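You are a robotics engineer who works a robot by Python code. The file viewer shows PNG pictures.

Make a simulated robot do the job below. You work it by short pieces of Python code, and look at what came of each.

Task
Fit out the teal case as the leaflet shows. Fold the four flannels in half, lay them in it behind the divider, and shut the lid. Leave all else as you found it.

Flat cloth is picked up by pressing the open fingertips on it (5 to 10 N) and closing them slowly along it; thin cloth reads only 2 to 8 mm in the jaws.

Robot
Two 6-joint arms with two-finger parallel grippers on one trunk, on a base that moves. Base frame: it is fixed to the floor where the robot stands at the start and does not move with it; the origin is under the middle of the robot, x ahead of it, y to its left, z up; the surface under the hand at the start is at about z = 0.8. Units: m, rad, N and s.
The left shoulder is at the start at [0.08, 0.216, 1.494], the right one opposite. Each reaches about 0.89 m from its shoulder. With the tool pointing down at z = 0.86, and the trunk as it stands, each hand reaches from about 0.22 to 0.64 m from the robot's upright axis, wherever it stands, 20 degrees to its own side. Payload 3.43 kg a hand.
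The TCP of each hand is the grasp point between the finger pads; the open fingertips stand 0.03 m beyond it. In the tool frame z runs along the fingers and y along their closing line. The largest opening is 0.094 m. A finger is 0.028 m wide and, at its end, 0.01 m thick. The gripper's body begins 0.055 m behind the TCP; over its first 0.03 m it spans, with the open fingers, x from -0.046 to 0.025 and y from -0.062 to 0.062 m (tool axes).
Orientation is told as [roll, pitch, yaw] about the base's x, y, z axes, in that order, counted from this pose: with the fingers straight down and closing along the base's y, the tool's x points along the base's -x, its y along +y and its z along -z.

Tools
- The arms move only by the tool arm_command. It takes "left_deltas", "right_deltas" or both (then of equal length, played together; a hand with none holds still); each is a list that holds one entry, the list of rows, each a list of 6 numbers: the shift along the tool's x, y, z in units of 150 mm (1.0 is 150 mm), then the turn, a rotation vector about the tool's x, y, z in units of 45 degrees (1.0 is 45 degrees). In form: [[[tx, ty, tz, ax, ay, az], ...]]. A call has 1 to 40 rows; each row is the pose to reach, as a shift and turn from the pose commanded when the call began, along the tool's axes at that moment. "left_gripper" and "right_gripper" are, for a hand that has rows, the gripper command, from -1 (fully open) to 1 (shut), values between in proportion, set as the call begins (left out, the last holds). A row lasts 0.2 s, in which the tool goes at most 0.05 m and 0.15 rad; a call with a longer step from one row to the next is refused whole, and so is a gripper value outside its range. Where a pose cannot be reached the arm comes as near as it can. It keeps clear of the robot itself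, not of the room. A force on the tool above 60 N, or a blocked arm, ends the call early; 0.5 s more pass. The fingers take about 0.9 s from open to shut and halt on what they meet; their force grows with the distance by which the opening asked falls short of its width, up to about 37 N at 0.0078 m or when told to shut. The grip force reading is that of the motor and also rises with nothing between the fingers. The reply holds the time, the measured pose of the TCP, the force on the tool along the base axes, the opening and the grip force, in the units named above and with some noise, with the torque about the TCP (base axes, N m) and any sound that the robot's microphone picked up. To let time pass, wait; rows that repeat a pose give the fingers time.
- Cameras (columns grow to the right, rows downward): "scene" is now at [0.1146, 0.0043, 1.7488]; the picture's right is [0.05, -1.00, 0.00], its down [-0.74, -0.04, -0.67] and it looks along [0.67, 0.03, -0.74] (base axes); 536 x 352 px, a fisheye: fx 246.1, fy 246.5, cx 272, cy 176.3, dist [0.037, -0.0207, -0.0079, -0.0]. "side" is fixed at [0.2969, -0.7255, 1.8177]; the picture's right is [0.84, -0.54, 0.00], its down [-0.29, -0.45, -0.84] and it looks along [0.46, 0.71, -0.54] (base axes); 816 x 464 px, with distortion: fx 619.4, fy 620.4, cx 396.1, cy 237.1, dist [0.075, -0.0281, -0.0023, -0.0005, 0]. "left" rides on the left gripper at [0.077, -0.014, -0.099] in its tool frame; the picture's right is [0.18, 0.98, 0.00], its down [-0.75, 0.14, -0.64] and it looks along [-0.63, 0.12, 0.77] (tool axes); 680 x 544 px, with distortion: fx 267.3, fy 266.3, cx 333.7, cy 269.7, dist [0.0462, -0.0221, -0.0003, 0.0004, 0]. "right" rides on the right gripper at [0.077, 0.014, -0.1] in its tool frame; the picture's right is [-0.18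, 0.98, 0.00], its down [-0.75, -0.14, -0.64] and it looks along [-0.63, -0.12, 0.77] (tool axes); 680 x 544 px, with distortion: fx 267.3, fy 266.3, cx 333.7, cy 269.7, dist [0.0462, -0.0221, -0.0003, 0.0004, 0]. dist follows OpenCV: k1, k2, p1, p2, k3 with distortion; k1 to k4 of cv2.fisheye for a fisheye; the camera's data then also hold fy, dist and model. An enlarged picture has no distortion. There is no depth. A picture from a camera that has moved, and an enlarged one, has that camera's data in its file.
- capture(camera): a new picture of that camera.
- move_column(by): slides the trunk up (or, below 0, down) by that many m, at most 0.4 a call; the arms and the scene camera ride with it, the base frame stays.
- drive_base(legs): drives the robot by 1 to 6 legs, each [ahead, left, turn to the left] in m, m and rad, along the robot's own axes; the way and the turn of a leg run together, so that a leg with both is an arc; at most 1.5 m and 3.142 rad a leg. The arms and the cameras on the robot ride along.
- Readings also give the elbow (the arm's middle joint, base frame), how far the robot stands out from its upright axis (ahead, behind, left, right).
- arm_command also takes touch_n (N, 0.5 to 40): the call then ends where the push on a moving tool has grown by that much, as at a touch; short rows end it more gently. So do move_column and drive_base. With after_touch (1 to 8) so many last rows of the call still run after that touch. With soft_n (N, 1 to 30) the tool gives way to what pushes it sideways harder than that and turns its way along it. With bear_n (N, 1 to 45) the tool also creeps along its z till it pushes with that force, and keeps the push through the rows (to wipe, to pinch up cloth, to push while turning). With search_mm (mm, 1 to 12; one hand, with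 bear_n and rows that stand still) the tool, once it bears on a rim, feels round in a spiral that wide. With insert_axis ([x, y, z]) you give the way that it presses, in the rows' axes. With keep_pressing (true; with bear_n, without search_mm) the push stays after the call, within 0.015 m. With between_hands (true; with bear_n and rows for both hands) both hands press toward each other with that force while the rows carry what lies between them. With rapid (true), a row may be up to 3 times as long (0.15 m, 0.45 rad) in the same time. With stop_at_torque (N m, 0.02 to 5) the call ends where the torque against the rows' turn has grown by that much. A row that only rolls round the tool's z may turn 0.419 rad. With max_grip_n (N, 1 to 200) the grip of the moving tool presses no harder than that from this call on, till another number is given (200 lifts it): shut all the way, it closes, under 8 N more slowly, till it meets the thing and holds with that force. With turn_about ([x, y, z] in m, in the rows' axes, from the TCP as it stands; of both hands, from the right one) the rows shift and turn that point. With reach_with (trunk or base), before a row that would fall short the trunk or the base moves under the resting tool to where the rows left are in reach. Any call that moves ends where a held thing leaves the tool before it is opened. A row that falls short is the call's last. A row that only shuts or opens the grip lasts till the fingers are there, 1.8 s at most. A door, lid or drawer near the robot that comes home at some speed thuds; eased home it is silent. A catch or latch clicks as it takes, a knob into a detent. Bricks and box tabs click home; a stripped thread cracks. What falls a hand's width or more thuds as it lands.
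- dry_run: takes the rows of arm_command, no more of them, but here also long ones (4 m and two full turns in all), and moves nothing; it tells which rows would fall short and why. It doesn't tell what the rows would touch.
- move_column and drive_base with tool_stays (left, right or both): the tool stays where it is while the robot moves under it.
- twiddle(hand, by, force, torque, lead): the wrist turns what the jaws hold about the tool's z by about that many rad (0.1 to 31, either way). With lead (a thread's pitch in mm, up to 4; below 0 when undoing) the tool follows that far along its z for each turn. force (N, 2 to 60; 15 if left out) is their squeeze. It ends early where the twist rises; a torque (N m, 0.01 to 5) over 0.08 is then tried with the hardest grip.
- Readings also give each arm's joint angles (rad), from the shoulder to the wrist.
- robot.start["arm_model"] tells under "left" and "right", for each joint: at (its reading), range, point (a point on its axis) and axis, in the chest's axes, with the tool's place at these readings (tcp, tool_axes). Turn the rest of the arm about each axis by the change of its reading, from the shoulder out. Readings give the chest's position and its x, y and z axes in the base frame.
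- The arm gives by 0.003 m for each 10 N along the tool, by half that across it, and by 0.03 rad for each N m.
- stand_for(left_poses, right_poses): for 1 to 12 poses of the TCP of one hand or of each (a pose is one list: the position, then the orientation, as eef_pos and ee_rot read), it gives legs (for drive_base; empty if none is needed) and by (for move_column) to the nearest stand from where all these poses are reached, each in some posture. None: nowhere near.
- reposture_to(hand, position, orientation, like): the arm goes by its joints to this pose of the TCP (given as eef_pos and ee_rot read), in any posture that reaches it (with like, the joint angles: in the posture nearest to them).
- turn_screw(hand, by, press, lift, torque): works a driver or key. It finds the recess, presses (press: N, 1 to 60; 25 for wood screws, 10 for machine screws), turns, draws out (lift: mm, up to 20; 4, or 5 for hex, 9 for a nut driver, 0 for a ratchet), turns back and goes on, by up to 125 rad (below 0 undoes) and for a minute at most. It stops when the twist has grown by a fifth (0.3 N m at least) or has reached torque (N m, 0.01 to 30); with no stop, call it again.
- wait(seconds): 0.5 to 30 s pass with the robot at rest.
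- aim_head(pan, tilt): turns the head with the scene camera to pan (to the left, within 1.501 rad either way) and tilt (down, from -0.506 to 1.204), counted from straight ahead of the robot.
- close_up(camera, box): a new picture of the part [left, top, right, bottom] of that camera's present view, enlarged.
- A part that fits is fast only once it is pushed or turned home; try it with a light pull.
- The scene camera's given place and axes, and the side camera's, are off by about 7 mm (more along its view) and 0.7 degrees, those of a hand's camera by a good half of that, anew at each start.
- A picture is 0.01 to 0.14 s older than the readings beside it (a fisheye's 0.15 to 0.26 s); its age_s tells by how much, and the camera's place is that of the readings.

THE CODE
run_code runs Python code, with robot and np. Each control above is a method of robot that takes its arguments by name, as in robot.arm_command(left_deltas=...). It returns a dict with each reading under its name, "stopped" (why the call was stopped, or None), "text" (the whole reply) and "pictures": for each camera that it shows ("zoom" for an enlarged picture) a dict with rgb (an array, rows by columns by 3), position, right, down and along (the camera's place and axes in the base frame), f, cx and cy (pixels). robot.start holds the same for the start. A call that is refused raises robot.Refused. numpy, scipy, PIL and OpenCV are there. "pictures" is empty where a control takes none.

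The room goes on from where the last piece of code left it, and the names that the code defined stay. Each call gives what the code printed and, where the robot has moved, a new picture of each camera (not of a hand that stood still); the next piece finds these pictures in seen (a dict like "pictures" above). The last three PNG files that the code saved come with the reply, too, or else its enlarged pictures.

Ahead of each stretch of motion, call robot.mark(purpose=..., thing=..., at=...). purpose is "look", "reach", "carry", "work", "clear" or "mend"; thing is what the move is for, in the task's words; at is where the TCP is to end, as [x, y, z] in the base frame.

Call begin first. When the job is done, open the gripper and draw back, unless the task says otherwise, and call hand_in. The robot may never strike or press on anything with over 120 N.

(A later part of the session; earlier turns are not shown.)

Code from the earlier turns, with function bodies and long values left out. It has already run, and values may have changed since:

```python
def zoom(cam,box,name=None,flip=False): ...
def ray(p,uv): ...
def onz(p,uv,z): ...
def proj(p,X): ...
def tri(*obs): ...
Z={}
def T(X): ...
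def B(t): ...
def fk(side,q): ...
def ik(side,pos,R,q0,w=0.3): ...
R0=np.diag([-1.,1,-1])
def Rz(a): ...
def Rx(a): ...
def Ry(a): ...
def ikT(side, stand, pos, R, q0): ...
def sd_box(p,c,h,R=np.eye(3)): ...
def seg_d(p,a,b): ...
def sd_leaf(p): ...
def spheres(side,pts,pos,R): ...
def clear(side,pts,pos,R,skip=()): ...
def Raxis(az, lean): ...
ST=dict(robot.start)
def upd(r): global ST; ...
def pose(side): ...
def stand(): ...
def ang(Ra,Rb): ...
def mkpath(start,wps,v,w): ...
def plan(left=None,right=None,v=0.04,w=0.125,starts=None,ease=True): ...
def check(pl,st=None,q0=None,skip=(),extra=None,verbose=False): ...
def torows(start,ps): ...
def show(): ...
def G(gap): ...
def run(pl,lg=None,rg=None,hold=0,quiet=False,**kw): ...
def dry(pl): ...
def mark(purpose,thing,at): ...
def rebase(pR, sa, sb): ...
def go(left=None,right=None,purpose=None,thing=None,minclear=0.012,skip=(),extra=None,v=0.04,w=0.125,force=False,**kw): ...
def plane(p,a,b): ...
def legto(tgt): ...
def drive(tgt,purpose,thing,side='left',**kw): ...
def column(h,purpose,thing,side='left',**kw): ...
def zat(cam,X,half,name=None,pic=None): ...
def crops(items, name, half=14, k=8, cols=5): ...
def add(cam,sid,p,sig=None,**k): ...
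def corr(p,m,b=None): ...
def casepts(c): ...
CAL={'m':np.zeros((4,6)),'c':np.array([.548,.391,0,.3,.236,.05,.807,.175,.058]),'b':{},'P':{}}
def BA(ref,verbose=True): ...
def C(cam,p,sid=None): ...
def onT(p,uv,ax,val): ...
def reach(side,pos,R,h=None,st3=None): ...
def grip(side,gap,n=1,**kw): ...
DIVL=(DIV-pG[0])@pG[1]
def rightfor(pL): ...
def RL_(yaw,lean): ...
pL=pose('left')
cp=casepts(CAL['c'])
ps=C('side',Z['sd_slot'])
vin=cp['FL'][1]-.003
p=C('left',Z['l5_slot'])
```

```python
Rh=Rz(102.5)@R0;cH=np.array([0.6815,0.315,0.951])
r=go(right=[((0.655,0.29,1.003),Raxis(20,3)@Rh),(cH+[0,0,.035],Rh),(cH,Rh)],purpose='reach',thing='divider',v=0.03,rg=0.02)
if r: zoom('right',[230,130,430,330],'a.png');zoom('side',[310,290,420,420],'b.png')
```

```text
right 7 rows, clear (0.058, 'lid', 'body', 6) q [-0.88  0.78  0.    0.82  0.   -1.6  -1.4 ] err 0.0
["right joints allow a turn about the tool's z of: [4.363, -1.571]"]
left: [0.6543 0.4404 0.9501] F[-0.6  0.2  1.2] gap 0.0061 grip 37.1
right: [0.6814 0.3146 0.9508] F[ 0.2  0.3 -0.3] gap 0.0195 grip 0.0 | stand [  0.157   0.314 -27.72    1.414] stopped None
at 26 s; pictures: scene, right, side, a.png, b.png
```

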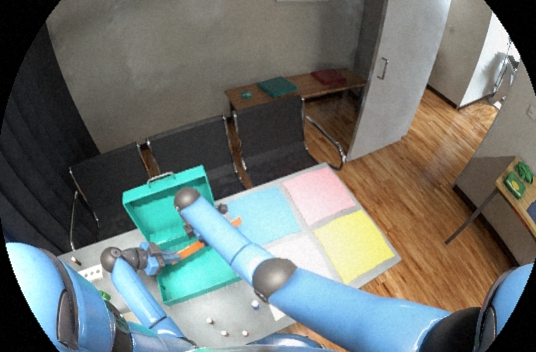

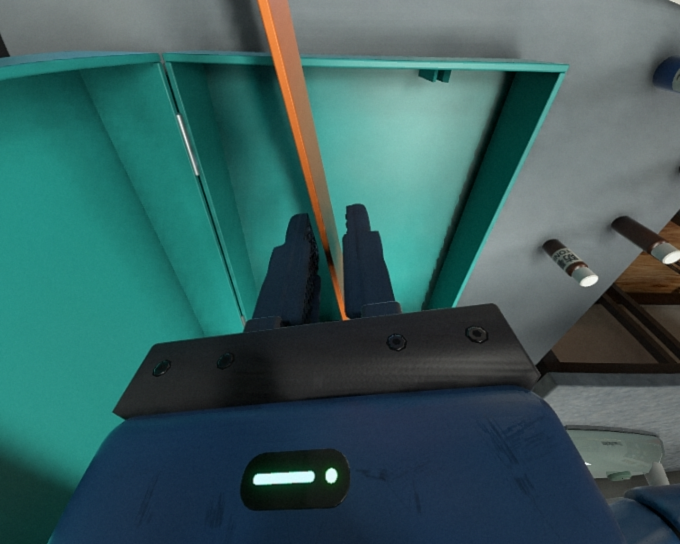

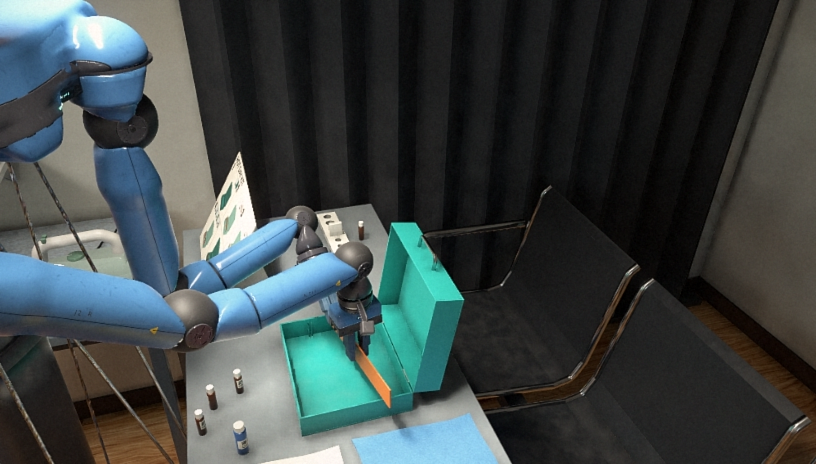

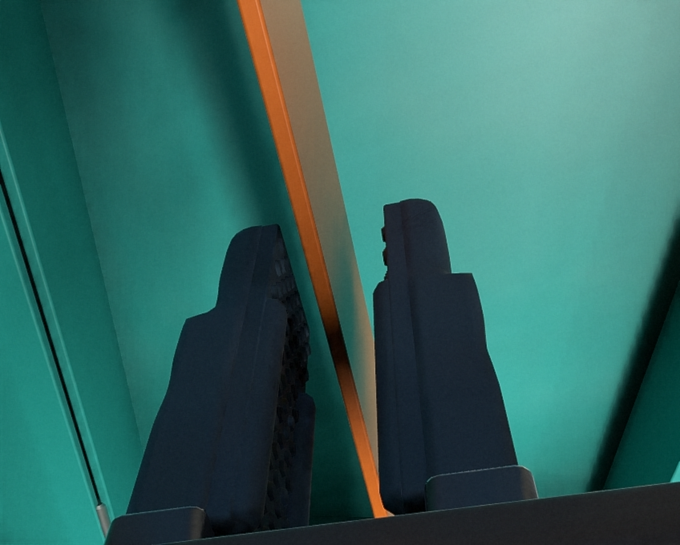

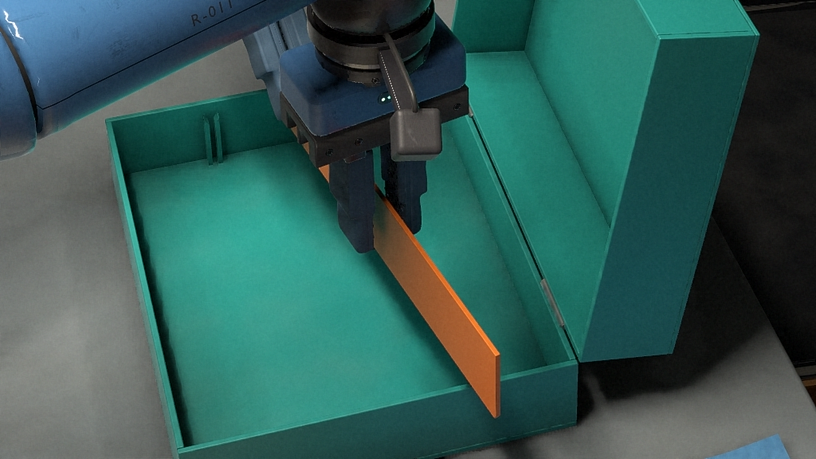

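```python
add('right',1,seen['right'],sig=0.8,FR=(569,65))
mark('reach','divider',pose('right')[0])
grip('right',0.0,n=2)
pR=pose('right')
d=np.array([0.7122-0.6508,0.176-0.4538,0]);DIV2=np.array([[0.6508,0.4538,z]+d*t for t in np.linspace(0,1,9) for z in (.901,.9488)])
DIVR=(DIV2-pR[0])@pR[1]
if ST['right_gripper_force']>20 and ST['right_finger_gap']>0.002:
    mark('clear','divider',pose('left')[0])
    grip('left',0.03,n=1)
    pL=pose('left')
    r=go(left=[(pL[0]-0.055*pL[1][:,2],pL[1]),((0.68,0.585,0.985),Raxis(0,10)@Rz(-45)@R0)],purpose='clear',thing='divider',lg=0.04)
    if r:
        r=go(right=[((0.63,0.375,0.935),Rz(93)@R0),((0.6142,0.3893,0.912),Rz(90.25)@R0)],purpose='carry',thing='divider',v=0.025,extra={'right':DIVR},minclear=0.003)
```

```text
["right joints allow a turn about the tool's z of: [4.363, -1.571]"]
left: [0.6542 0.4404 0.9503] F[-0.8 -0.1  1.9] gap 0.0061 grip 36.6
right: [0.6811 0.3152 0.9507] F[ 1.2  0.4 -0.2] gap 0.0064 grip 36.7 | stand [  0.157   0.314 -27.716   1.414] stopped None
["left joints allow a turn about the tool's z of: [1.396, -4.363]"]
left: [0.6544 0.4404 0.9499] F[-0.5  0.1  1.8] gap 0.0301 grip 0.1
right: [0.6812 0.3153 0.9509] F[ 1.1  0.2 -0.4] gap 0.0064 grip 36.7 | stand [  0.157   0.314 -27.716   1.414] stopped None
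left 10 rows, clear (0.012, 'leaf', 'cam', 5) q [ 0.84  0.03  0.    2.09  0.07 -1.95 -1.11] err 0.0
["left joints allow a turn about the tool's z of: [1.745, -4.014]"]
left: [0.6801 0.585  0.9856] F[-1.4  0.4  1.5] gap 0.04 grip 0.2
right: [0.6813 0.3152 0.9507] F[ 1.1  0.2 -0.4] gap 0.0064 grip 37.1 | stand [  0.157   0.313 -27.716   1.414] stopped None
right 6 rows, clear (0.008, 'case', 'load', 5) q [-1.04  0.68  0.    0.89  0.   -1.57 -1.02] err 0.0
right hand would fall short: row 4, 5, 6 (row 4: the arm would meet the robot's body; short by 0.012 m and 0.035 rad; no clear posture reaches the last pose from here; it does with the base 0.0 m ahead and 0.1 to the left; it does with the tool turned by [0.244, -0.07, 0.0] rad about the base axes; with reach_with the robot looks for a place from which the rows are in reach)
NOT RUN
at 30 s; pictures: scene, right, left, side
```

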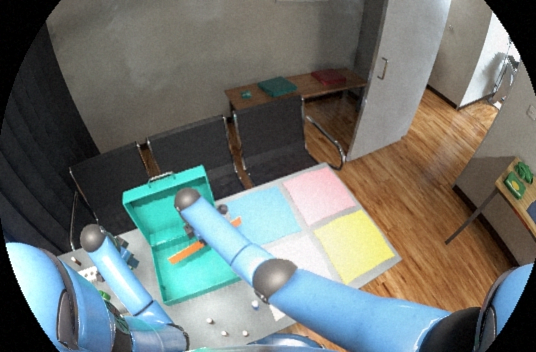

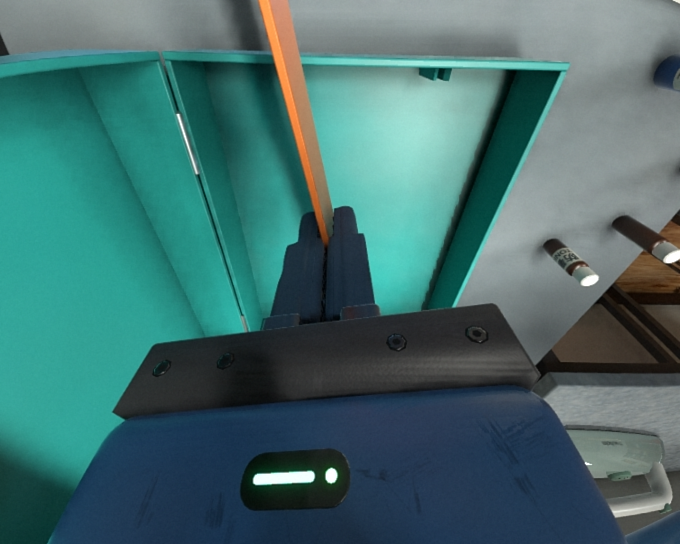

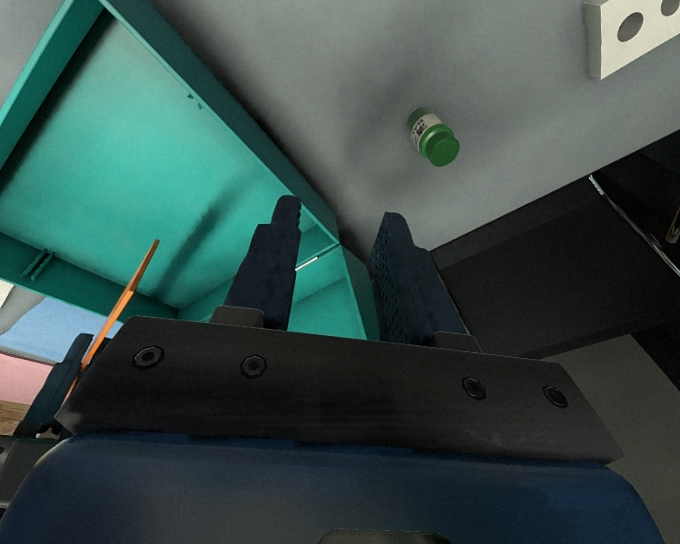

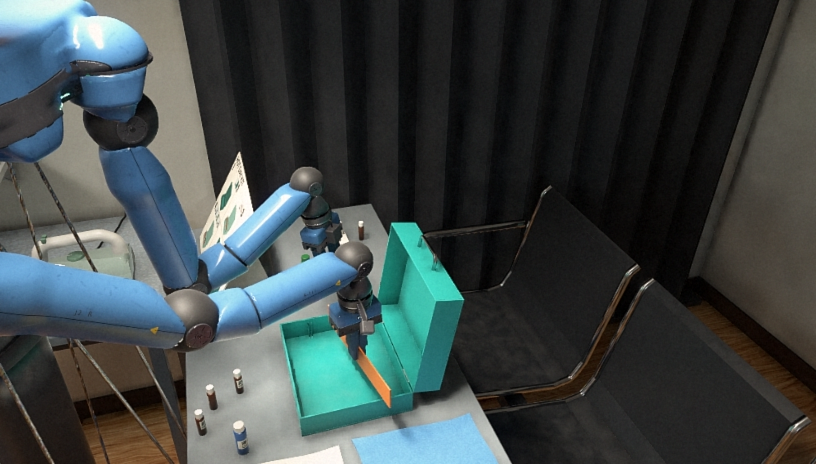

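```python
S6=seen
Z['l6_slot']=zoom('left',[150,60,250,140],'a.png');Z['l6_g2']=zoom('left',[385,90,485,180],'b.png');Z['l6_rack']=zoom('left',[570,0,680,90],'c.png')
for st3 in [(0.17,0.33,-12),(0.17,0.32,-16),(0.17,0.335,-18)]:
    print(st3)
    for n,side,h,pos,R in [('ins','right',1.414,(0.614,0.389,0.912),Rz(90)@R0),('ins','right',1.414,(0.614,0.389,0.855),Rz(90)@R0),('stay','left',1.414,*pose('left')),('stay','right',1.414,*pose('right')),
        ('rack','left',1.33,(0.765,0.93,0.865),R0),('rack','left',1.36,(0.765,0.93,0.865),R0),('rackin','left',1.49,(0.58,0.39,0.87),Rz(-179)@R0)]:
        print(' ',n,h,reach(side,pos,R,h,st3))
```

```text
(0.17, 0.33, -12)
  ins 1.414 ('ok', np.float64(0.0), array([-0.82,  0.42,  0.  ,  1.32,  0.  , -1.74, -0.96]), [(0.113, 'case', 'body'), (0.122, 'lid', 'body'), (0.165, 'table', 'body')])
  ins 1.414 ('ok', np.float64(0.0), array([-0.82,  0.43,  0.  ,  1.14,  0.  , -1.56, -0.96]), [(0.056, 'case', 'body'), (0.108, 'table', 'body'), (0.112, 'lid', 'body')])
  stay 1.414 ('ok', np.float64(0.0), array([ 0.38,  0.08,  0.  ,  2.03,  0.03, -1.94, -0.94]), [(0.033, 'leaf', 'cam'), (0.09, 'lid', 'body'), (0.172, 'g2', 'body')])
  stay 1.414 ('ok', np.float64(0.0), array([-0.63,  0.5 ,  0.  ,  1.32,  0.  , -1.82, -1.37]), [(0.059, 'lid', 'body'), (0.127, 'handle', 'body'), (0.152, 'case', 'body')])
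  rack 1.33 ('ok', np.float64(0.0), array([ 0.92,  0.92,  0.  ,  0.55, -0.  , -1.47, -0.71]), [(0.008, 'leaf', 'upper'), (0.053, 'v4', 'body'), (0.118, 'table', 'body')])
  rack 1.36 ('ok', np.float64(0.0024), array([ 0.92,  1.03,  0.  ,  0.22, -0.  , -1.25, -0.71]), [(0.053, 'v4', 'body'), (0.073, 'leaf', 'fore'), (0.118, 'table', 'body')])
  rackin 1.49 ('ok', np.float64(0.0), array([-0.23, -0.1 ,  0.  ,  1.62,  0.  , -1.53, -2.69]), [(0.071, 'case', 'body'), (0.107, 'lid', 'cam'), (0.123, 'table', 'body')])
(0.17, 0.32, -16)
  ins 1.414 ('ok', np.float64(0.0), array([-0.89,  0.48,  0.  ,  1.22,  0.  , -1.71, -0.96]), [(0.113, 'case', 'body'), (0.122, 'lid', 'body'), (0.165, 'table', 'body')])
  ins 1.414 ('ok', np.float64(0.0), array([-0.89,  0.5 ,  0.  ,  1.02,  0.  , -1.52, -0.96]), [(0.056, 'case', 'body'), (0.108, 'table', 'body'), (0.112, 'lid', 'body')])
  stay 1.414 ('ok', np.float64(0.0), array([ 0.51,  0.05,  0.  ,  2.06,  0.04, -1.94, -1.  ]), [(0.033, 'leaf', 'cam'), (0.09, 'lid', 'body'), (0.172, 'g2', 'body')])
  stay 1.414 ('ok', np.float64(0.0), array([-0.71,  0.56,  0.  ,  1.22,  0.  , -1.78, -1.37]), [(0.059, 'lid', 'body'), (0.127, 'handle', 'body'), (0.152, 'case', 'body')])
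  rack 1.33 ('ok', np.float64(0.0), array([ 1.03,  0.94,  0.  ,  0.5 , -0.  , -1.44, -0.75]), [(0.016, 'leaf', 'upper'), (0.053, 'v4', 'body'), (0.118, 'table', 'body')])
  rack 1.36 ('SHORT (row 1: the arm is stretched; short by 0.005 m and 0.017 rad; the last', np.float64(0.0046), array([ 1.03,  1.03,  0.  ,  0.22, -0.  , -1.24, -0.75]), [(0.053, 'v4', 'body'), (0.075, 'leaf', 'fore'), (0.118, 'table', 'body')])
  rackin 1.49 ('ok', np.float64(0.0), array([-0.12, -0.15,  0.  ,  1.68,  0.  , -1.53, -2.73]), [(0.071, 'case', 'body'), (0.107, 'lid', 'cam'), (0.123, 'table', 'body')])
(0.17, 0.335, -18)
  ins 1.414 ('ok', np.float64(0.0), array([-0.89,  0.48,  0.  ,  1.23,  0.  , -1.71, -0.99]), [(0.113, 'case', 'body'), (0.122, 'lid', 'body'), (0.165, 'table', 'body')])
  ins 1.414 ('ok', np.float64(0.0), array([-0.89,  0.49,  0.  ,  1.03,  0.  , -1.52, -0.99]), [(0.056, 'case', 'body'), (0.108, 'table', 'body'), (0.112, 'lid', 'body')])
  stay 1.414 ('ok', np.float64(0.0), array([ 0.52,  0.03,  0.  ,  2.09,  0.04, -1.95, -0.97]), [(0.033, 'leaf', 'cam'), (0.09, 'lid', 'body'), (0.172, 'g2', 'body')])
  stay 1.414 ('ok', np.float64(0.0), array([-0.71,  0.57,  0.  ,  1.21,  0.  , -1.77, -1.4 ]), [(0.059, 'lid', 'body'), (0.127, 'handle', 'body'), (0.152, 'case', 'body')])
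  rack 1.33 ('ok', np.float64(0.0), array([ 1.06,  0.86,  0.  ,  0.67, -0.  , -1.53, -0.74]), [(-0.011, 'leaf', 'upper'), (0.053, 'v4', 'body'), (0.118, 'table', 'body')])
  rack 1.36 ('ok', np.float64(0.0), array([ 1.06,  0.91,  0.  ,  0.46, -0.  , -1.38, -0.74]), [(0.036, 'leaf', 'upper'), (0.053, 'v4', 'body'), (0.118, 'table', 'body')])
  rackin 1.49 ('ok', np.float64(0.0), array([-0.12, -0.16,  0.  ,  1.68,  0.  , -1.53, -2.69]), [(0.071, 'case', 'body'), (0.107, 'lid', 'cam'), (0.123, 'table', 'body')])
at 30 s; pictures: scene, side, a.png, b.png, c.png
```

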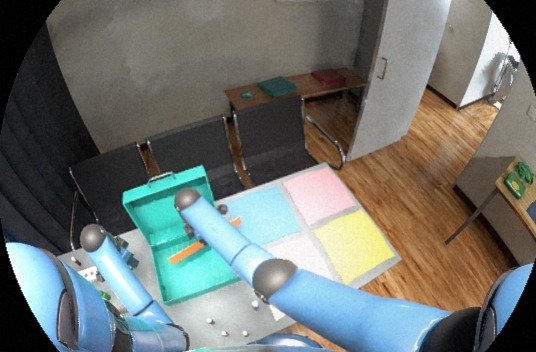

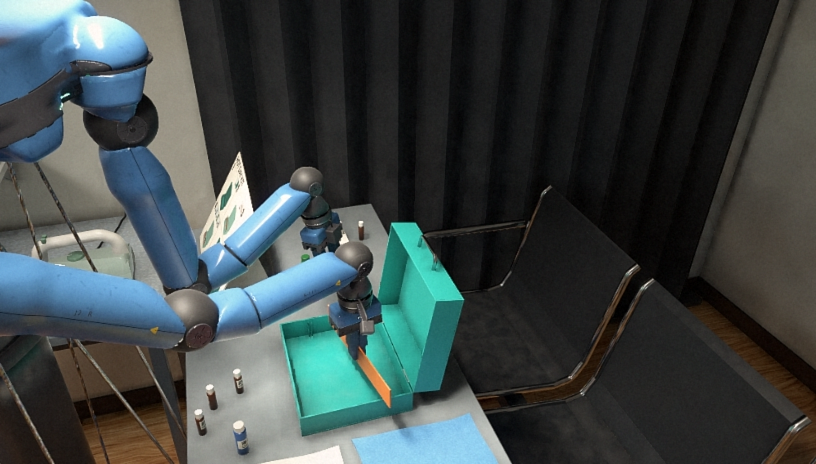

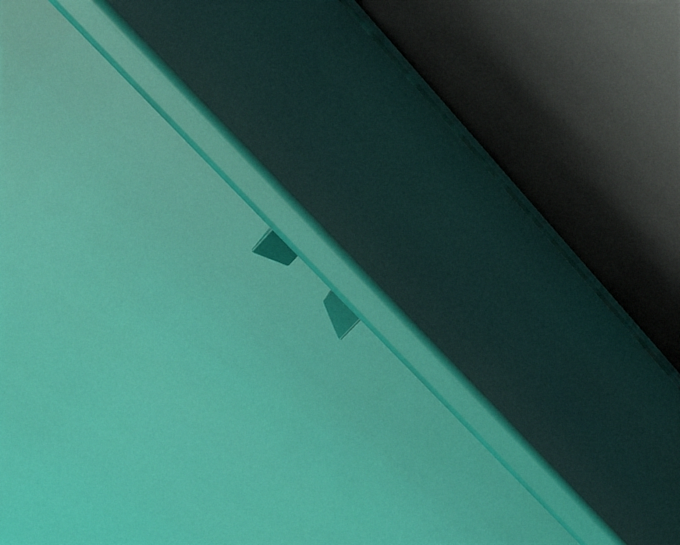

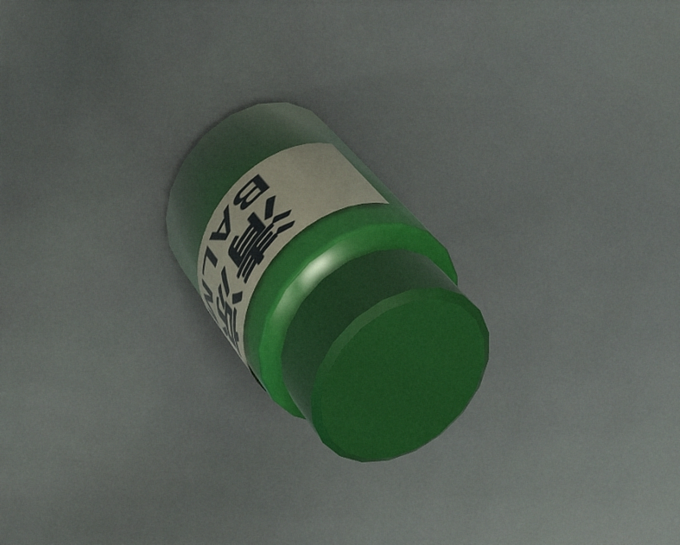

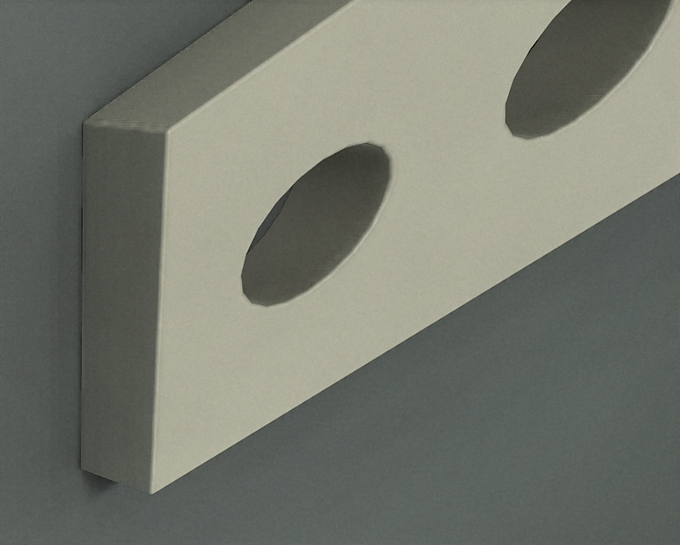

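```python
add('left',1,Z['l6_slot'],sig=3,ribLF=(253,250),ribLB=(341,339));add('left',1,Z['l6_g2'],sig=3,g2=(401,375))
add('left',1,Z['l6_rack'],sig=3,rkNF=(167,132),rkNB=(151,493),rkNFb=(84,122),rkh1=(316,224))
add('side',1,Z['sd_rack'],sig=2,rkNF=(397,397),rkNB=(527,373),rkNFb=(400,430),rkh1=(450,359));add('side',1,Z['sd_parts'],g2=(427,306))
add('side',1,Z['sd_slot'],sig=3,ribLF=(349,160),ribLB=(403,152))
add('left',1,S6['left'],sig=0.8,BL=(340,243))
BA(1)
mark('carry','divider',pose('right')[0])
r=upd(robot.drive_base(legs=[legto((0.168,0.33,-15))],tool_stays='both'));show()
r=go(right=[((0.635,0.37,0.94),Rz(94)@R0),((0.6142,0.3893,0.915),Rz(90.25)@R0)],purpose='carry',thing='divider',v=0.025,extra={'right':DIVR},minclear=0.003)
```

```text
rms mm 0.8244486006147194 [('scene', 1, 'BL', np.float64(3.1)), ('scene', 1, 'LidFR', np.float64(2.8)), ('scene', 1, 'BR', np.float64(2.0)), ('side', 1, 'FR', np.float64(2.0))]
mount [[-0.0001  0.0033 -0.0059 -0.0101  0.0006 -0.0017]
 [-0.0001  0.0006 -0.0032 -0.0001 -0.002  -0.0068]
 [-0.0016 -0.0012  0.0099  0.001  -0.0034  0.0037]
 [ 0.001  -0.     -0.0039 -0.0048 -0.0071  0.0032]] 
base {0: array([ 0.0012,  0.0004, -0.0023])} 
case [0.5453 0.3891 0.0042 0.2959 0.2345 0.0521 0.8023 0.1711 0.0592] 
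sd [0.0005 0.0005 0.0019 0.0007 0.0004 0.0006 0.001  0.0025 0.0006]
blue [0.4304 0.2419 0.8753]
d5B [0.712  0.1759 0.9007]
d5T [0.7124 0.1758 0.9479]
dvB [0.8732 0.554  0.8056]
dvT [0.8732 0.5562 0.8553]
g2 [0.7435 0.6583 0.8636]
holdF [0.8965 0.4828 0.8003]
holdN [0.8473 0.4831 0.8005]
ribLB [0.6182 0.5262 0.8449]
ribLF [0.6083 0.5263 0.8452]
ribRB [0.6194 0.2518 0.8459]
ribRBw [0.6198 0.2444 0.8458]
ribRF [0.6099 0.252  0.8458]
ribRFw [0.61   0.2445 0.8459]
rkNB [0.7954 0.7936 0.817 ]
rkNF [0.738  0.7917 0.8169]
rkNFb [0.7384 0.7921 0.799 ]
rkh1 [0.7661 0.814  0.8164]
v1 [0.4361 0.4003 0.8614]
v2 [0.3802 0.3705 0.8619]
v3 [0.3563 0.3095 0.8617]
left: [0.68   0.5855 0.9853] F[-0.4  1.5  0.5] gap 0.04 grip 0.0
right: [0.6815 0.3153 0.9506] F[0.7 0.6 0.1] gap 0.0064 grip 37.3 | stand [  0.168   0.33  -15.005   1.414] stopped None
right 6 rows, clear (0.011, 'case', 'load', 5) q [-0.86  0.46  0.    1.27  0.   -1.73 -0.98] err 0.0
["right joints allow a turn about the tool's z of: [3.84, -1.92]"]
left: [0.6797 0.5854 0.9855] F[-0.4  1.7  0.6] gap 0.04 grip 0.0
right: [0.6133 0.3891 0.9149] F[ 0.9 -0.1  0.2] gap 0.0064 grip 36.6 | stand [  0.168   0.33  -15.01    1.414] stopped None
at 34 s; pictures: scene, right, side
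```

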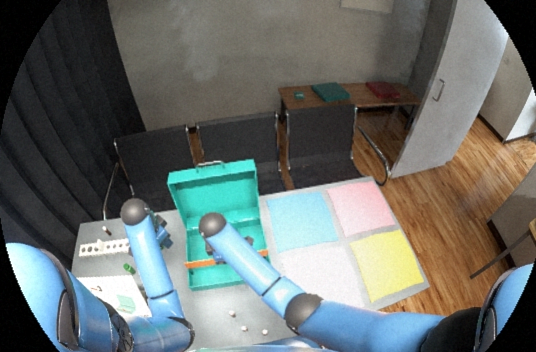

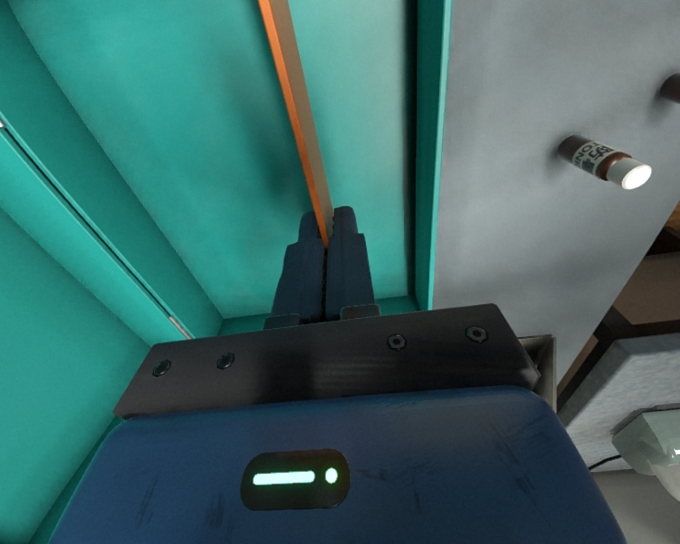

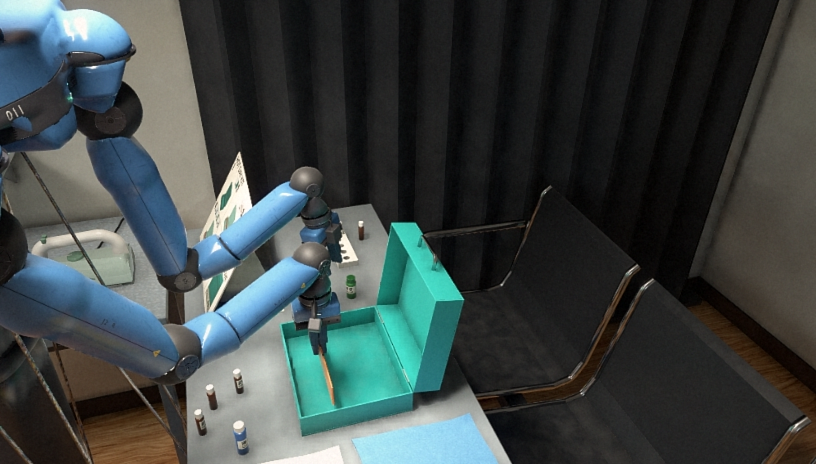

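```python
S7=dict(seen);S7['left']=robot.capture(camera='left')['pictures']['left']
Z['l7']=zoom('left',[110,50,250,162],'a.png')
Z['sc7']=zoom('scene',[175,225,285,300],'b.png')
Z['sd7']=zoom('side',[295,365,365,425],'c.png')
pR=pose('right');D=DIVR@pR[1].T+pR[0];print(D[[0,1,-2,-1]])
for k,c in (('l7','left'),('sc7','scene'),('sd7','side')):
    print(k,proj(C(c,Z[k]),[B(x) for x in D[[0,1,-2,-1]]]).round(0).tolist(),{n:proj(C(c,Z[k]),B(CAL['P'][n]))[0].round(0).tolist() for n in ('ribLF','ribLB','ribRF','ribRB')},{n:proj(C(c,Z[k]),B(casepts(CAL['c'])[n]))[0].round(0).tolist() for n in ('FL','FR')})
```

```text
[[0.6126 0.5308 0.8648]
 [0.6127 0.5309 0.9126]
 [0.6145 0.2463 0.8656]
 [0.6146 0.2464 0.9134]]
l7 [[389.0, 292.0], [279.0, 448.0], [-467.0, 1187.0], [-641.0, 1394.0]] {'ribLF': [376.0, 236.0], 'ribLB': [438.0, 299.0], 'ribRF': [-422.0, 1093.0], 'ribRB': [-366.0, 1116.0]} {'FL': [-155.0, -388.0], 'FR': [-935.0, 979.0]}
sc7 [[88.0, 286.0], [69.0, 262.0], [458.0, 207.0], [457.0, 180.0]] {'ribLF': [100.0, 299.0], 'ribLB': [101.0, 286.0], 'ribRF': [452.0, 224.0], 'ribRB': [450.0, 213.0]} {'FL': [80.0, 387.0], 'FR': [482.0, 297.0]}
sd7 [[241.0, -373.0], [230.0, -496.0], [434.0, 303.0], [425.0, 172.0]] {'ribLF': [234.0, -313.0], 'ribLB': [266.0, -317.0], 'ribRF': [416.0, 344.0], 'ribRB': [452.0, 336.0]} {'FL': [20.0, -319.0], 'FR': [178.0, 406.0]}
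at 34 s; pictures: a.png, b.png, c.png
```

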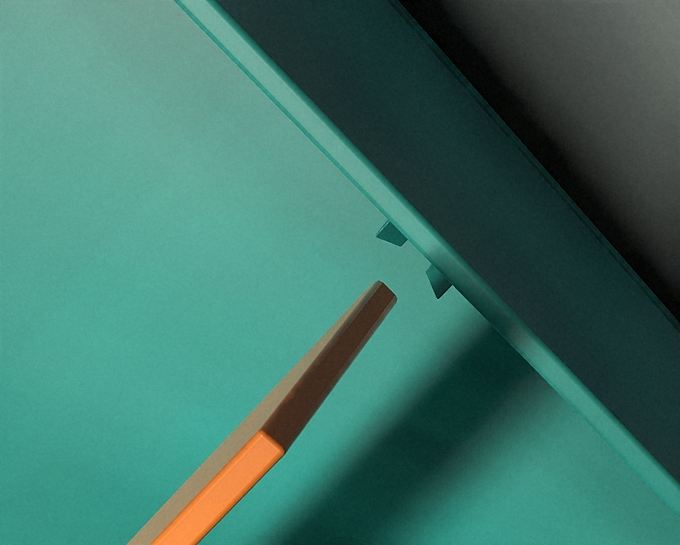

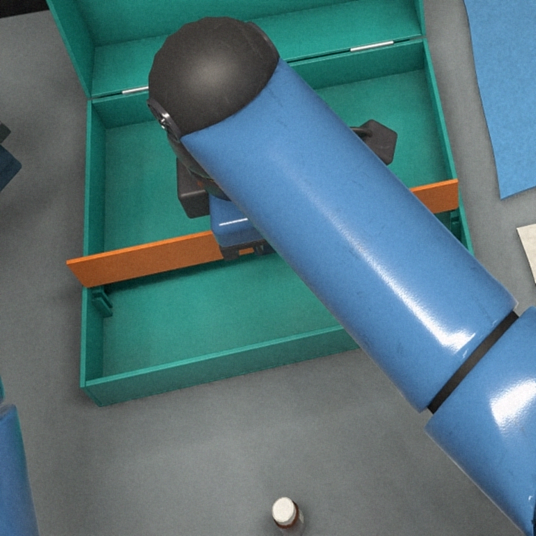

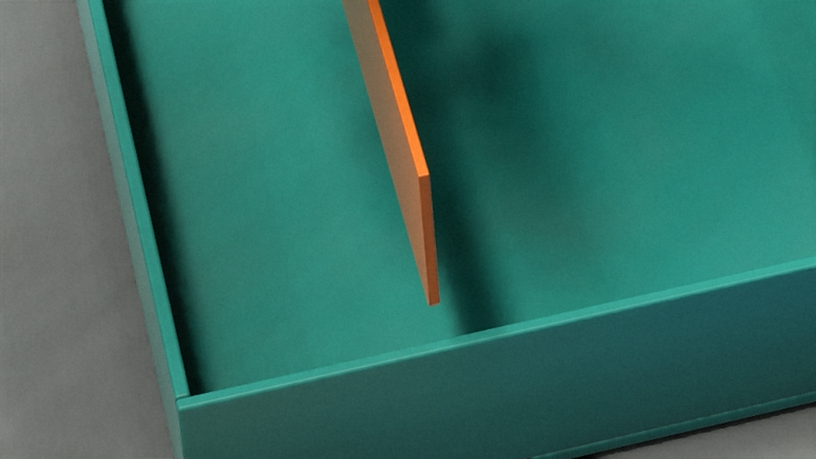

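```python
Ri=Rz(90.2)@R0
r=go(right=[((0.6141,0.3897,0.903),Ri),((0.6141,0.3897,0.851),Ri)],purpose='carry',thing='divider',v=0.008,touch_n=10)
pR=pose('right');D=DIVR@pR[1].T+pR[0];print(D[[0,1,-2,-1]])
zoom('left',[110,50,250,162],'a.png');zoom('scene',[175,225,285,300],'b.png')
```

```text
right 9 rows, clear (0.052, 'case', 'body', 8) q [-0.86  0.47  0.    1.05  0.   -1.52 -0.98] err 0.0
["right joints allow a turn about the tool's z of: [3.84, -1.92]", "stopped in row 9 (right hand): the force on the tool changed by as much as was asked; the commanded pose now lies on the row's line, as far along as the tool got"]
left: [0.6794 0.5855 0.9855] F[-0.8  0.9  0.8] gap 0.04 grip 0.1
right: [0.6149 0.3902 0.8565] F[ 0.8 -0.1  0. ] gap 0.0064 grip 36.7 | stand [  0.168   0.33  -15.01    1.414] stopped stopped in row 9 (right hand): the force on the tool changed by as much as was asked; the commanded pose now lies on the row's line, as far along as the tool got
[[0.6152 0.5319 0.8065]
 [0.615  0.532  0.8543]
 [0.6156 0.2474 0.8071]
 [0.6154 0.2475 0.8549]]
at 37 s; pictures: scene, right, side, a.png, b.png
```

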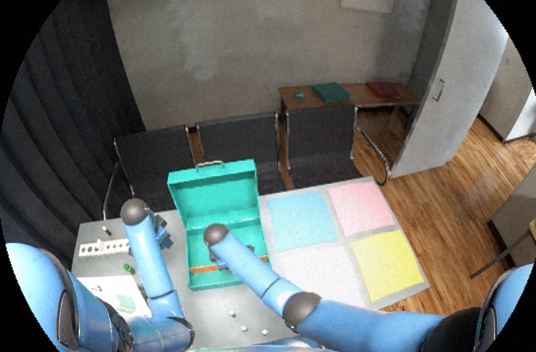

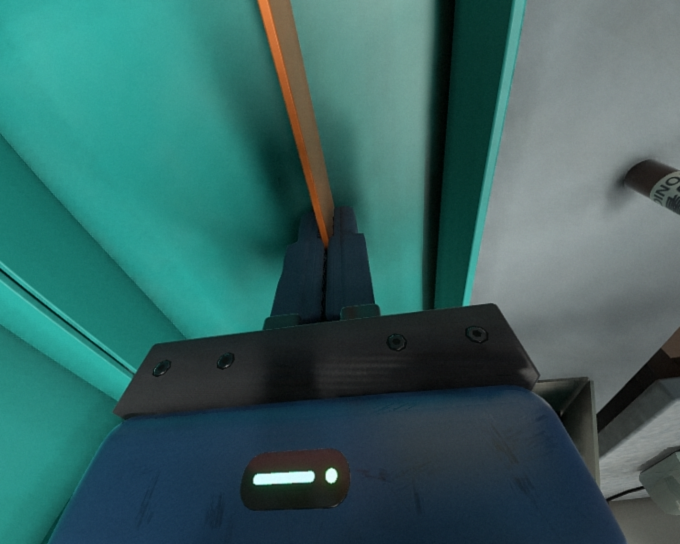

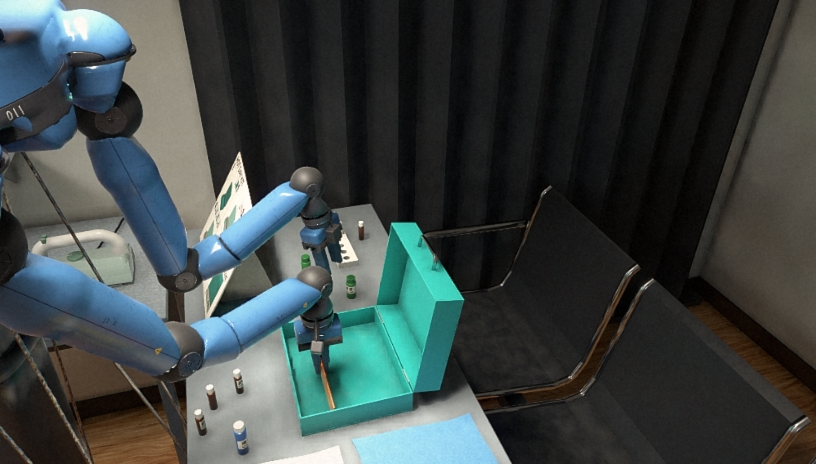

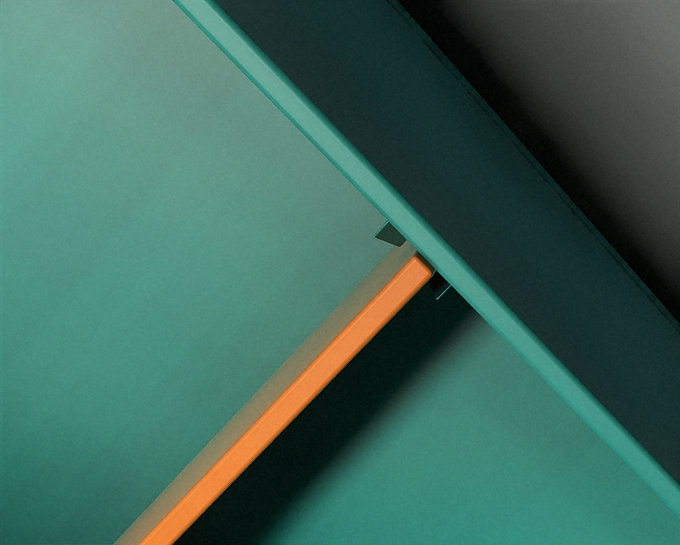

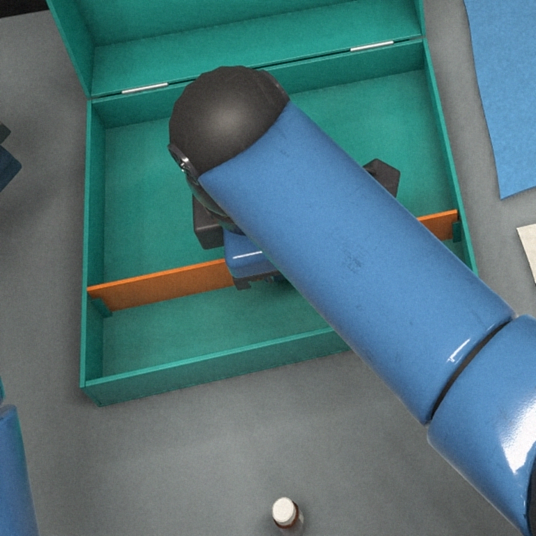

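```python
mark('clear','divider',pose('right')[0])
grip('right',0.03,n=1)
r=go(right=[((0.614,0.385,0.91),Ri),((0.55,0.17,1.0),Raxis(10,8)@Rz(85)@R0)],purpose='clear',thing='divider',rg=0.036)
ps=C('side',Z['sd_rack'])
RK={n:onT(ps,uv,2,0.817) for n,uv in dict(FF=(256,74),FB=(373,56),NF=(397,397),NB=(527,373),h1=(450,359),h2=(431,319),h3=(413,280),h4=(395,241),h6=(342,128),h7=(324,89),tabF=(340,219),tabB=(425,205)).items()}
for k,v in RK.items(): print(k,v)
print('tab top',onT(ps,(332,141),1,RK['tabF'][1]),onT(ps,(420,128),1,RK['tabB'][1]))
Z['sc8_rack']=zoom('scene',[70,215,150,285],'a.png')
```

```text
["right joints allow a turn about the tool's z of: [3.84, -1.92]"]
left: [0.6797 0.5853 0.9855] F[-0.6  1.   0.9] gap 0.04 grip 0.0
right: [0.6149 0.3898 0.8561] F[ 0.4 -0.4  0.1] gap 0.0304 grip 0.1 | stand [  0.168   0.33  -15.013   1.414] stopped None
right 10 rows, clear (0.078, 'case', 'body', 0) q [-0.45  0.04  0.    2.12 -0.   -2.   -1.29] err 0.0062
right hand would fall short: row 8, 9, 10 (row 8: joint 5 at its end (1 is at the shoulder); short by 0.012 m and 0.0 rad; the last pose is in reach with the trunk moved by 0.05 m; with reach_with the robot looks for a place from which the rows are in reach)
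NOT RUN
FF [0.729  1.0758 0.817 ]
FB [0.7867 1.0771 0.817 ]
NF [0.7378 0.7912 0.817 ]
NB [0.7954 0.7933 0.817 ]
h1 [0.7658 0.8128 0.817 ]
h2 [0.7646 0.8454 0.817 ]
h3 [0.7636 0.8781 0.817 ]
h4 [0.7625 0.9117 0.817 ]
h6 [0.7589 1.015  0.817 ]
h7 [0.7578 1.0528 0.817 ]
tabF [0.7423 0.9367 0.817 ]
tabB [0.7821 0.9376 0.817 ]
tab top [0.7409 0.9367 0.859 ] [0.7815 0.9376 0.8584]
at 38 s; pictures: scene, right, side, a.png
```

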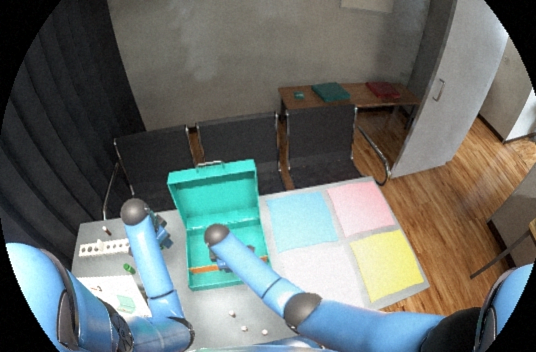

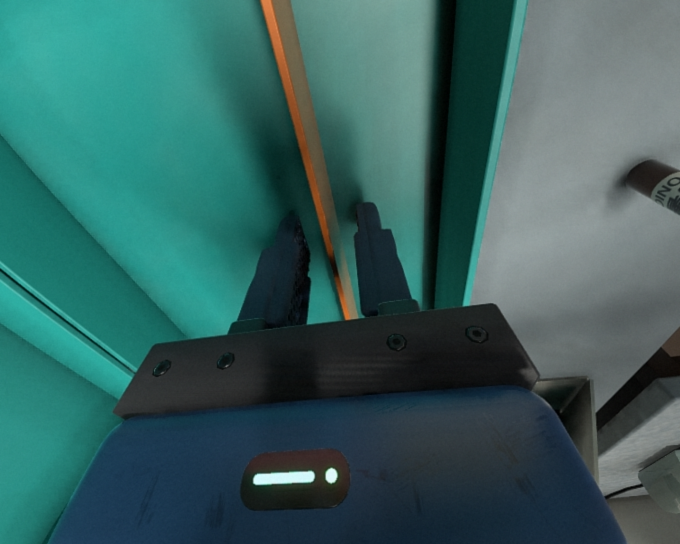

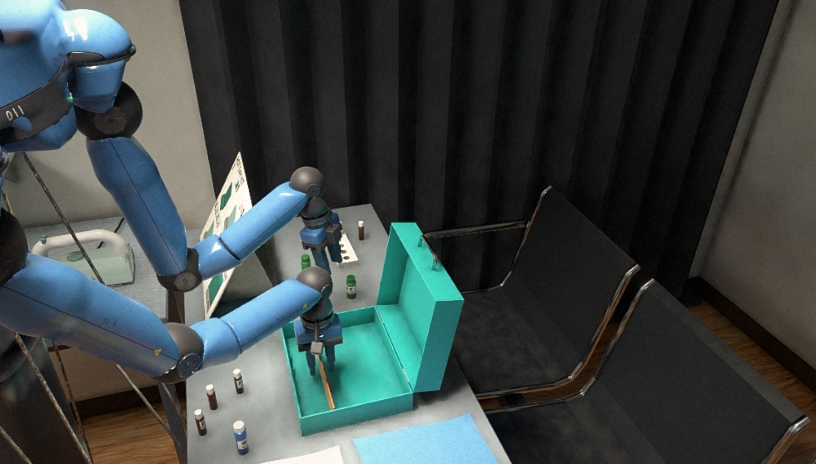

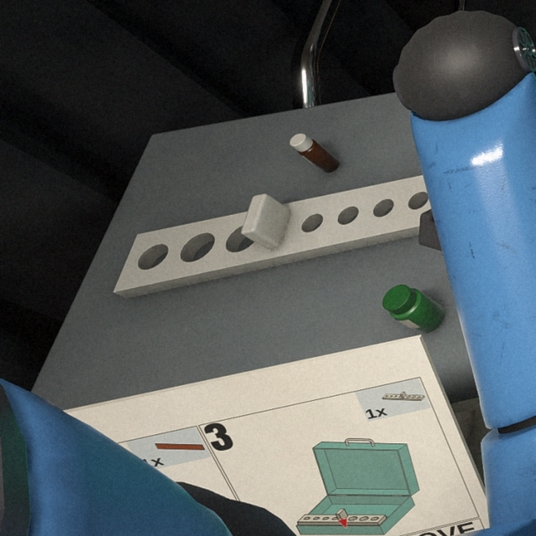

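```python
ps=C('scene',Z['sc8_rack'])
for n,o in dict(v4=[(ps,(298,141)),(C('side',Z['sd_rack']),(545,124))],g1=[(ps,(397,298)),(C('side',Z['sd_rack']),(180,350))],h7=[(ps,(153,257)),(C('side',Z['sd_rack']),(324,89))],h4=[(ps,(312,223)),(C('side',Z['sd_rack']),(395,241))],leaf=[(ps,(421,336)),(C('side',Z['sd_parts']),(95,128))]).items():
    X,e=tri(*o);print(n,T(X),e)
print('h5',onT(ps,(243,240),2,.817),'h6',onT(ps,(197,248),2,.817))
Rr=Rz(1.8)@R0
r=go(left=[((0.775,0.64,1.02),Raxis(20,8)@Rz(-30)@R0),((0.81,0.78,1.02),Raxis(20,3)@Rz(-12)@R0),((0.775,0.90,0.975),Rz(-2)@R0),((0.7615,0.943,0.945),Rr)],
     right=[((0.614,0.385,0.91),Ri),((0.565,0.15,0.985),Raxis(10,11)@Rz(85)@R0)],purpose='reach',thing='rack',rg=0.036,lg=0.032,minclear=0.025)
```

```text
v4 [0.8363 0.9248 0.8584] [0.0005, 0.0005]
g1 [0.6466 0.7853 0.8621] [0.0005, 0.0005]
h7 [0.7586 1.056  0.8155] [0.0005, 0.0005]
h4 [0.7632 0.9137 0.816 ] [0.0004, 0.0004]
leaf [0.5249 0.6454 1.0621] [0.0004, 0.0004]
h5 [0.7585 0.9749 0.817 ] h6 [0.7592 1.0164 0.817 ]
left 13 rows, clear (0.011, 'leaf', 'upper', 5) q [ 1.01  0.98  0.    0.42 -0.   -1.39 -0.71] err 0.0
right 13 rows, clear (0.073, 'case', 'body', 0) q [-0.39  0.03  0.    2.08  0.01 -1.92 -1.35] err 0.0
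NOT RUN
at 38 s; pictures: scene, side
```

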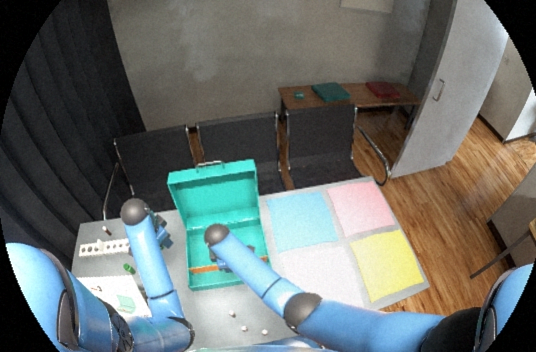

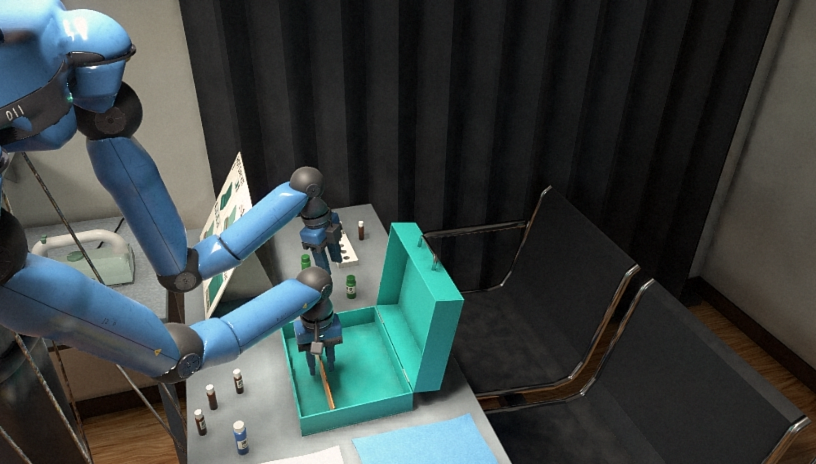

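```python
r=go(left=[((0.80,0.635,1.02),Raxis(20,5)@Rz(-30)@R0),((0.86,0.72,1.035),Rz(-18)@R0),((0.82,0.86,1.0),Rz(-5)@R0),((0.7615,0.943,0.945),Rr)],
     right=[((0.614,0.385,0.91),Ri),((0.565,0.15,0.985),Raxis(10,11)@Rz(85)@R0)],purpose='reach',thing='rack',rg=0.036,lg=0.032,minclear=0.025)
if r: Z['l9']=zoom('left',[200,60,500,300],'a.png')
```

```text
left 14 rows, clear (0.024, 'lid', 'body', 3) q [ 1.01  0.98  0.    0.42 -0.   -1.39 -0.71] err 0.0
right 14 rows, clear (0.072, 'case', 'body', 0) q [-0.39  0.03  0.    2.08  0.01 -1.92 -1.35] err 0.0
NOT RUN
at 38 s; pictures: scene, side
```

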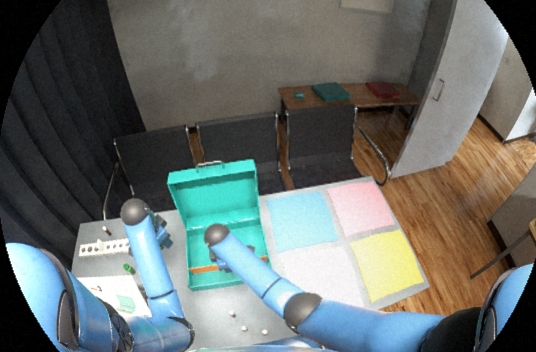

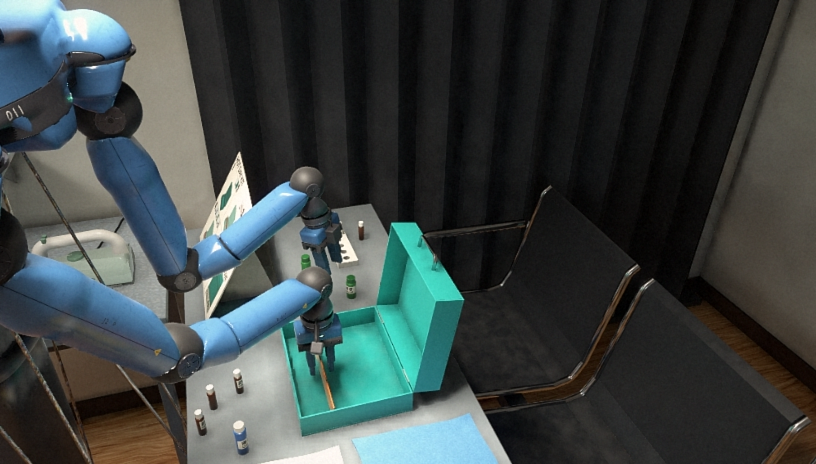

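```python
r=go(left=[((0.80,0.645,1.02),Raxis(20,5)@Rz(-30)@R0),((0.86,0.725,1.035),Rz(-18)@R0),((0.82,0.86,1.0),Rz(-5)@R0),((0.7615,0.943,0.945),Rr)],
     right=[((0.614,0.385,0.91),Ri),((0.565,0.15,0.985),Raxis(10,11)@Rz(85)@R0)],purpose='reach',thing='rack',rg=0.036,lg=0.032,minclear=0.024)
if r: Z['l9']=zoom('left',[200,60,500,300],'a.png')
```

```text
left 14 rows, clear (0.028, 'leaf', 'upper', 4) q [ 1.01  0.98  0.    0.42 -0.   -1.39 -0.71] err 0.0
right 14 rows, clear (0.072, 'case', 'body', 0) q [-0.39  0.03  0.    2.08  0.01 -1.92 -1.35] err 0.0
["left joints allow a turn about the tool's z of: [2.269, -3.665]", "right joints allow a turn about the tool's z of: [4.363, -1.571]"]
left: [0.7617 0.9431 0.9445] F[-0.8  0.1  0.3] gap 0.032 grip 0.0
right: [0.5643 0.1506 0.9849] F[ 0.7 -0.7  0.3] gap 0.0365 grip 0.0 | stand [  0.168   0.33  -15.01    1.414] stopped None
at 42 s; pictures: scene, right, left, side, a.png
```

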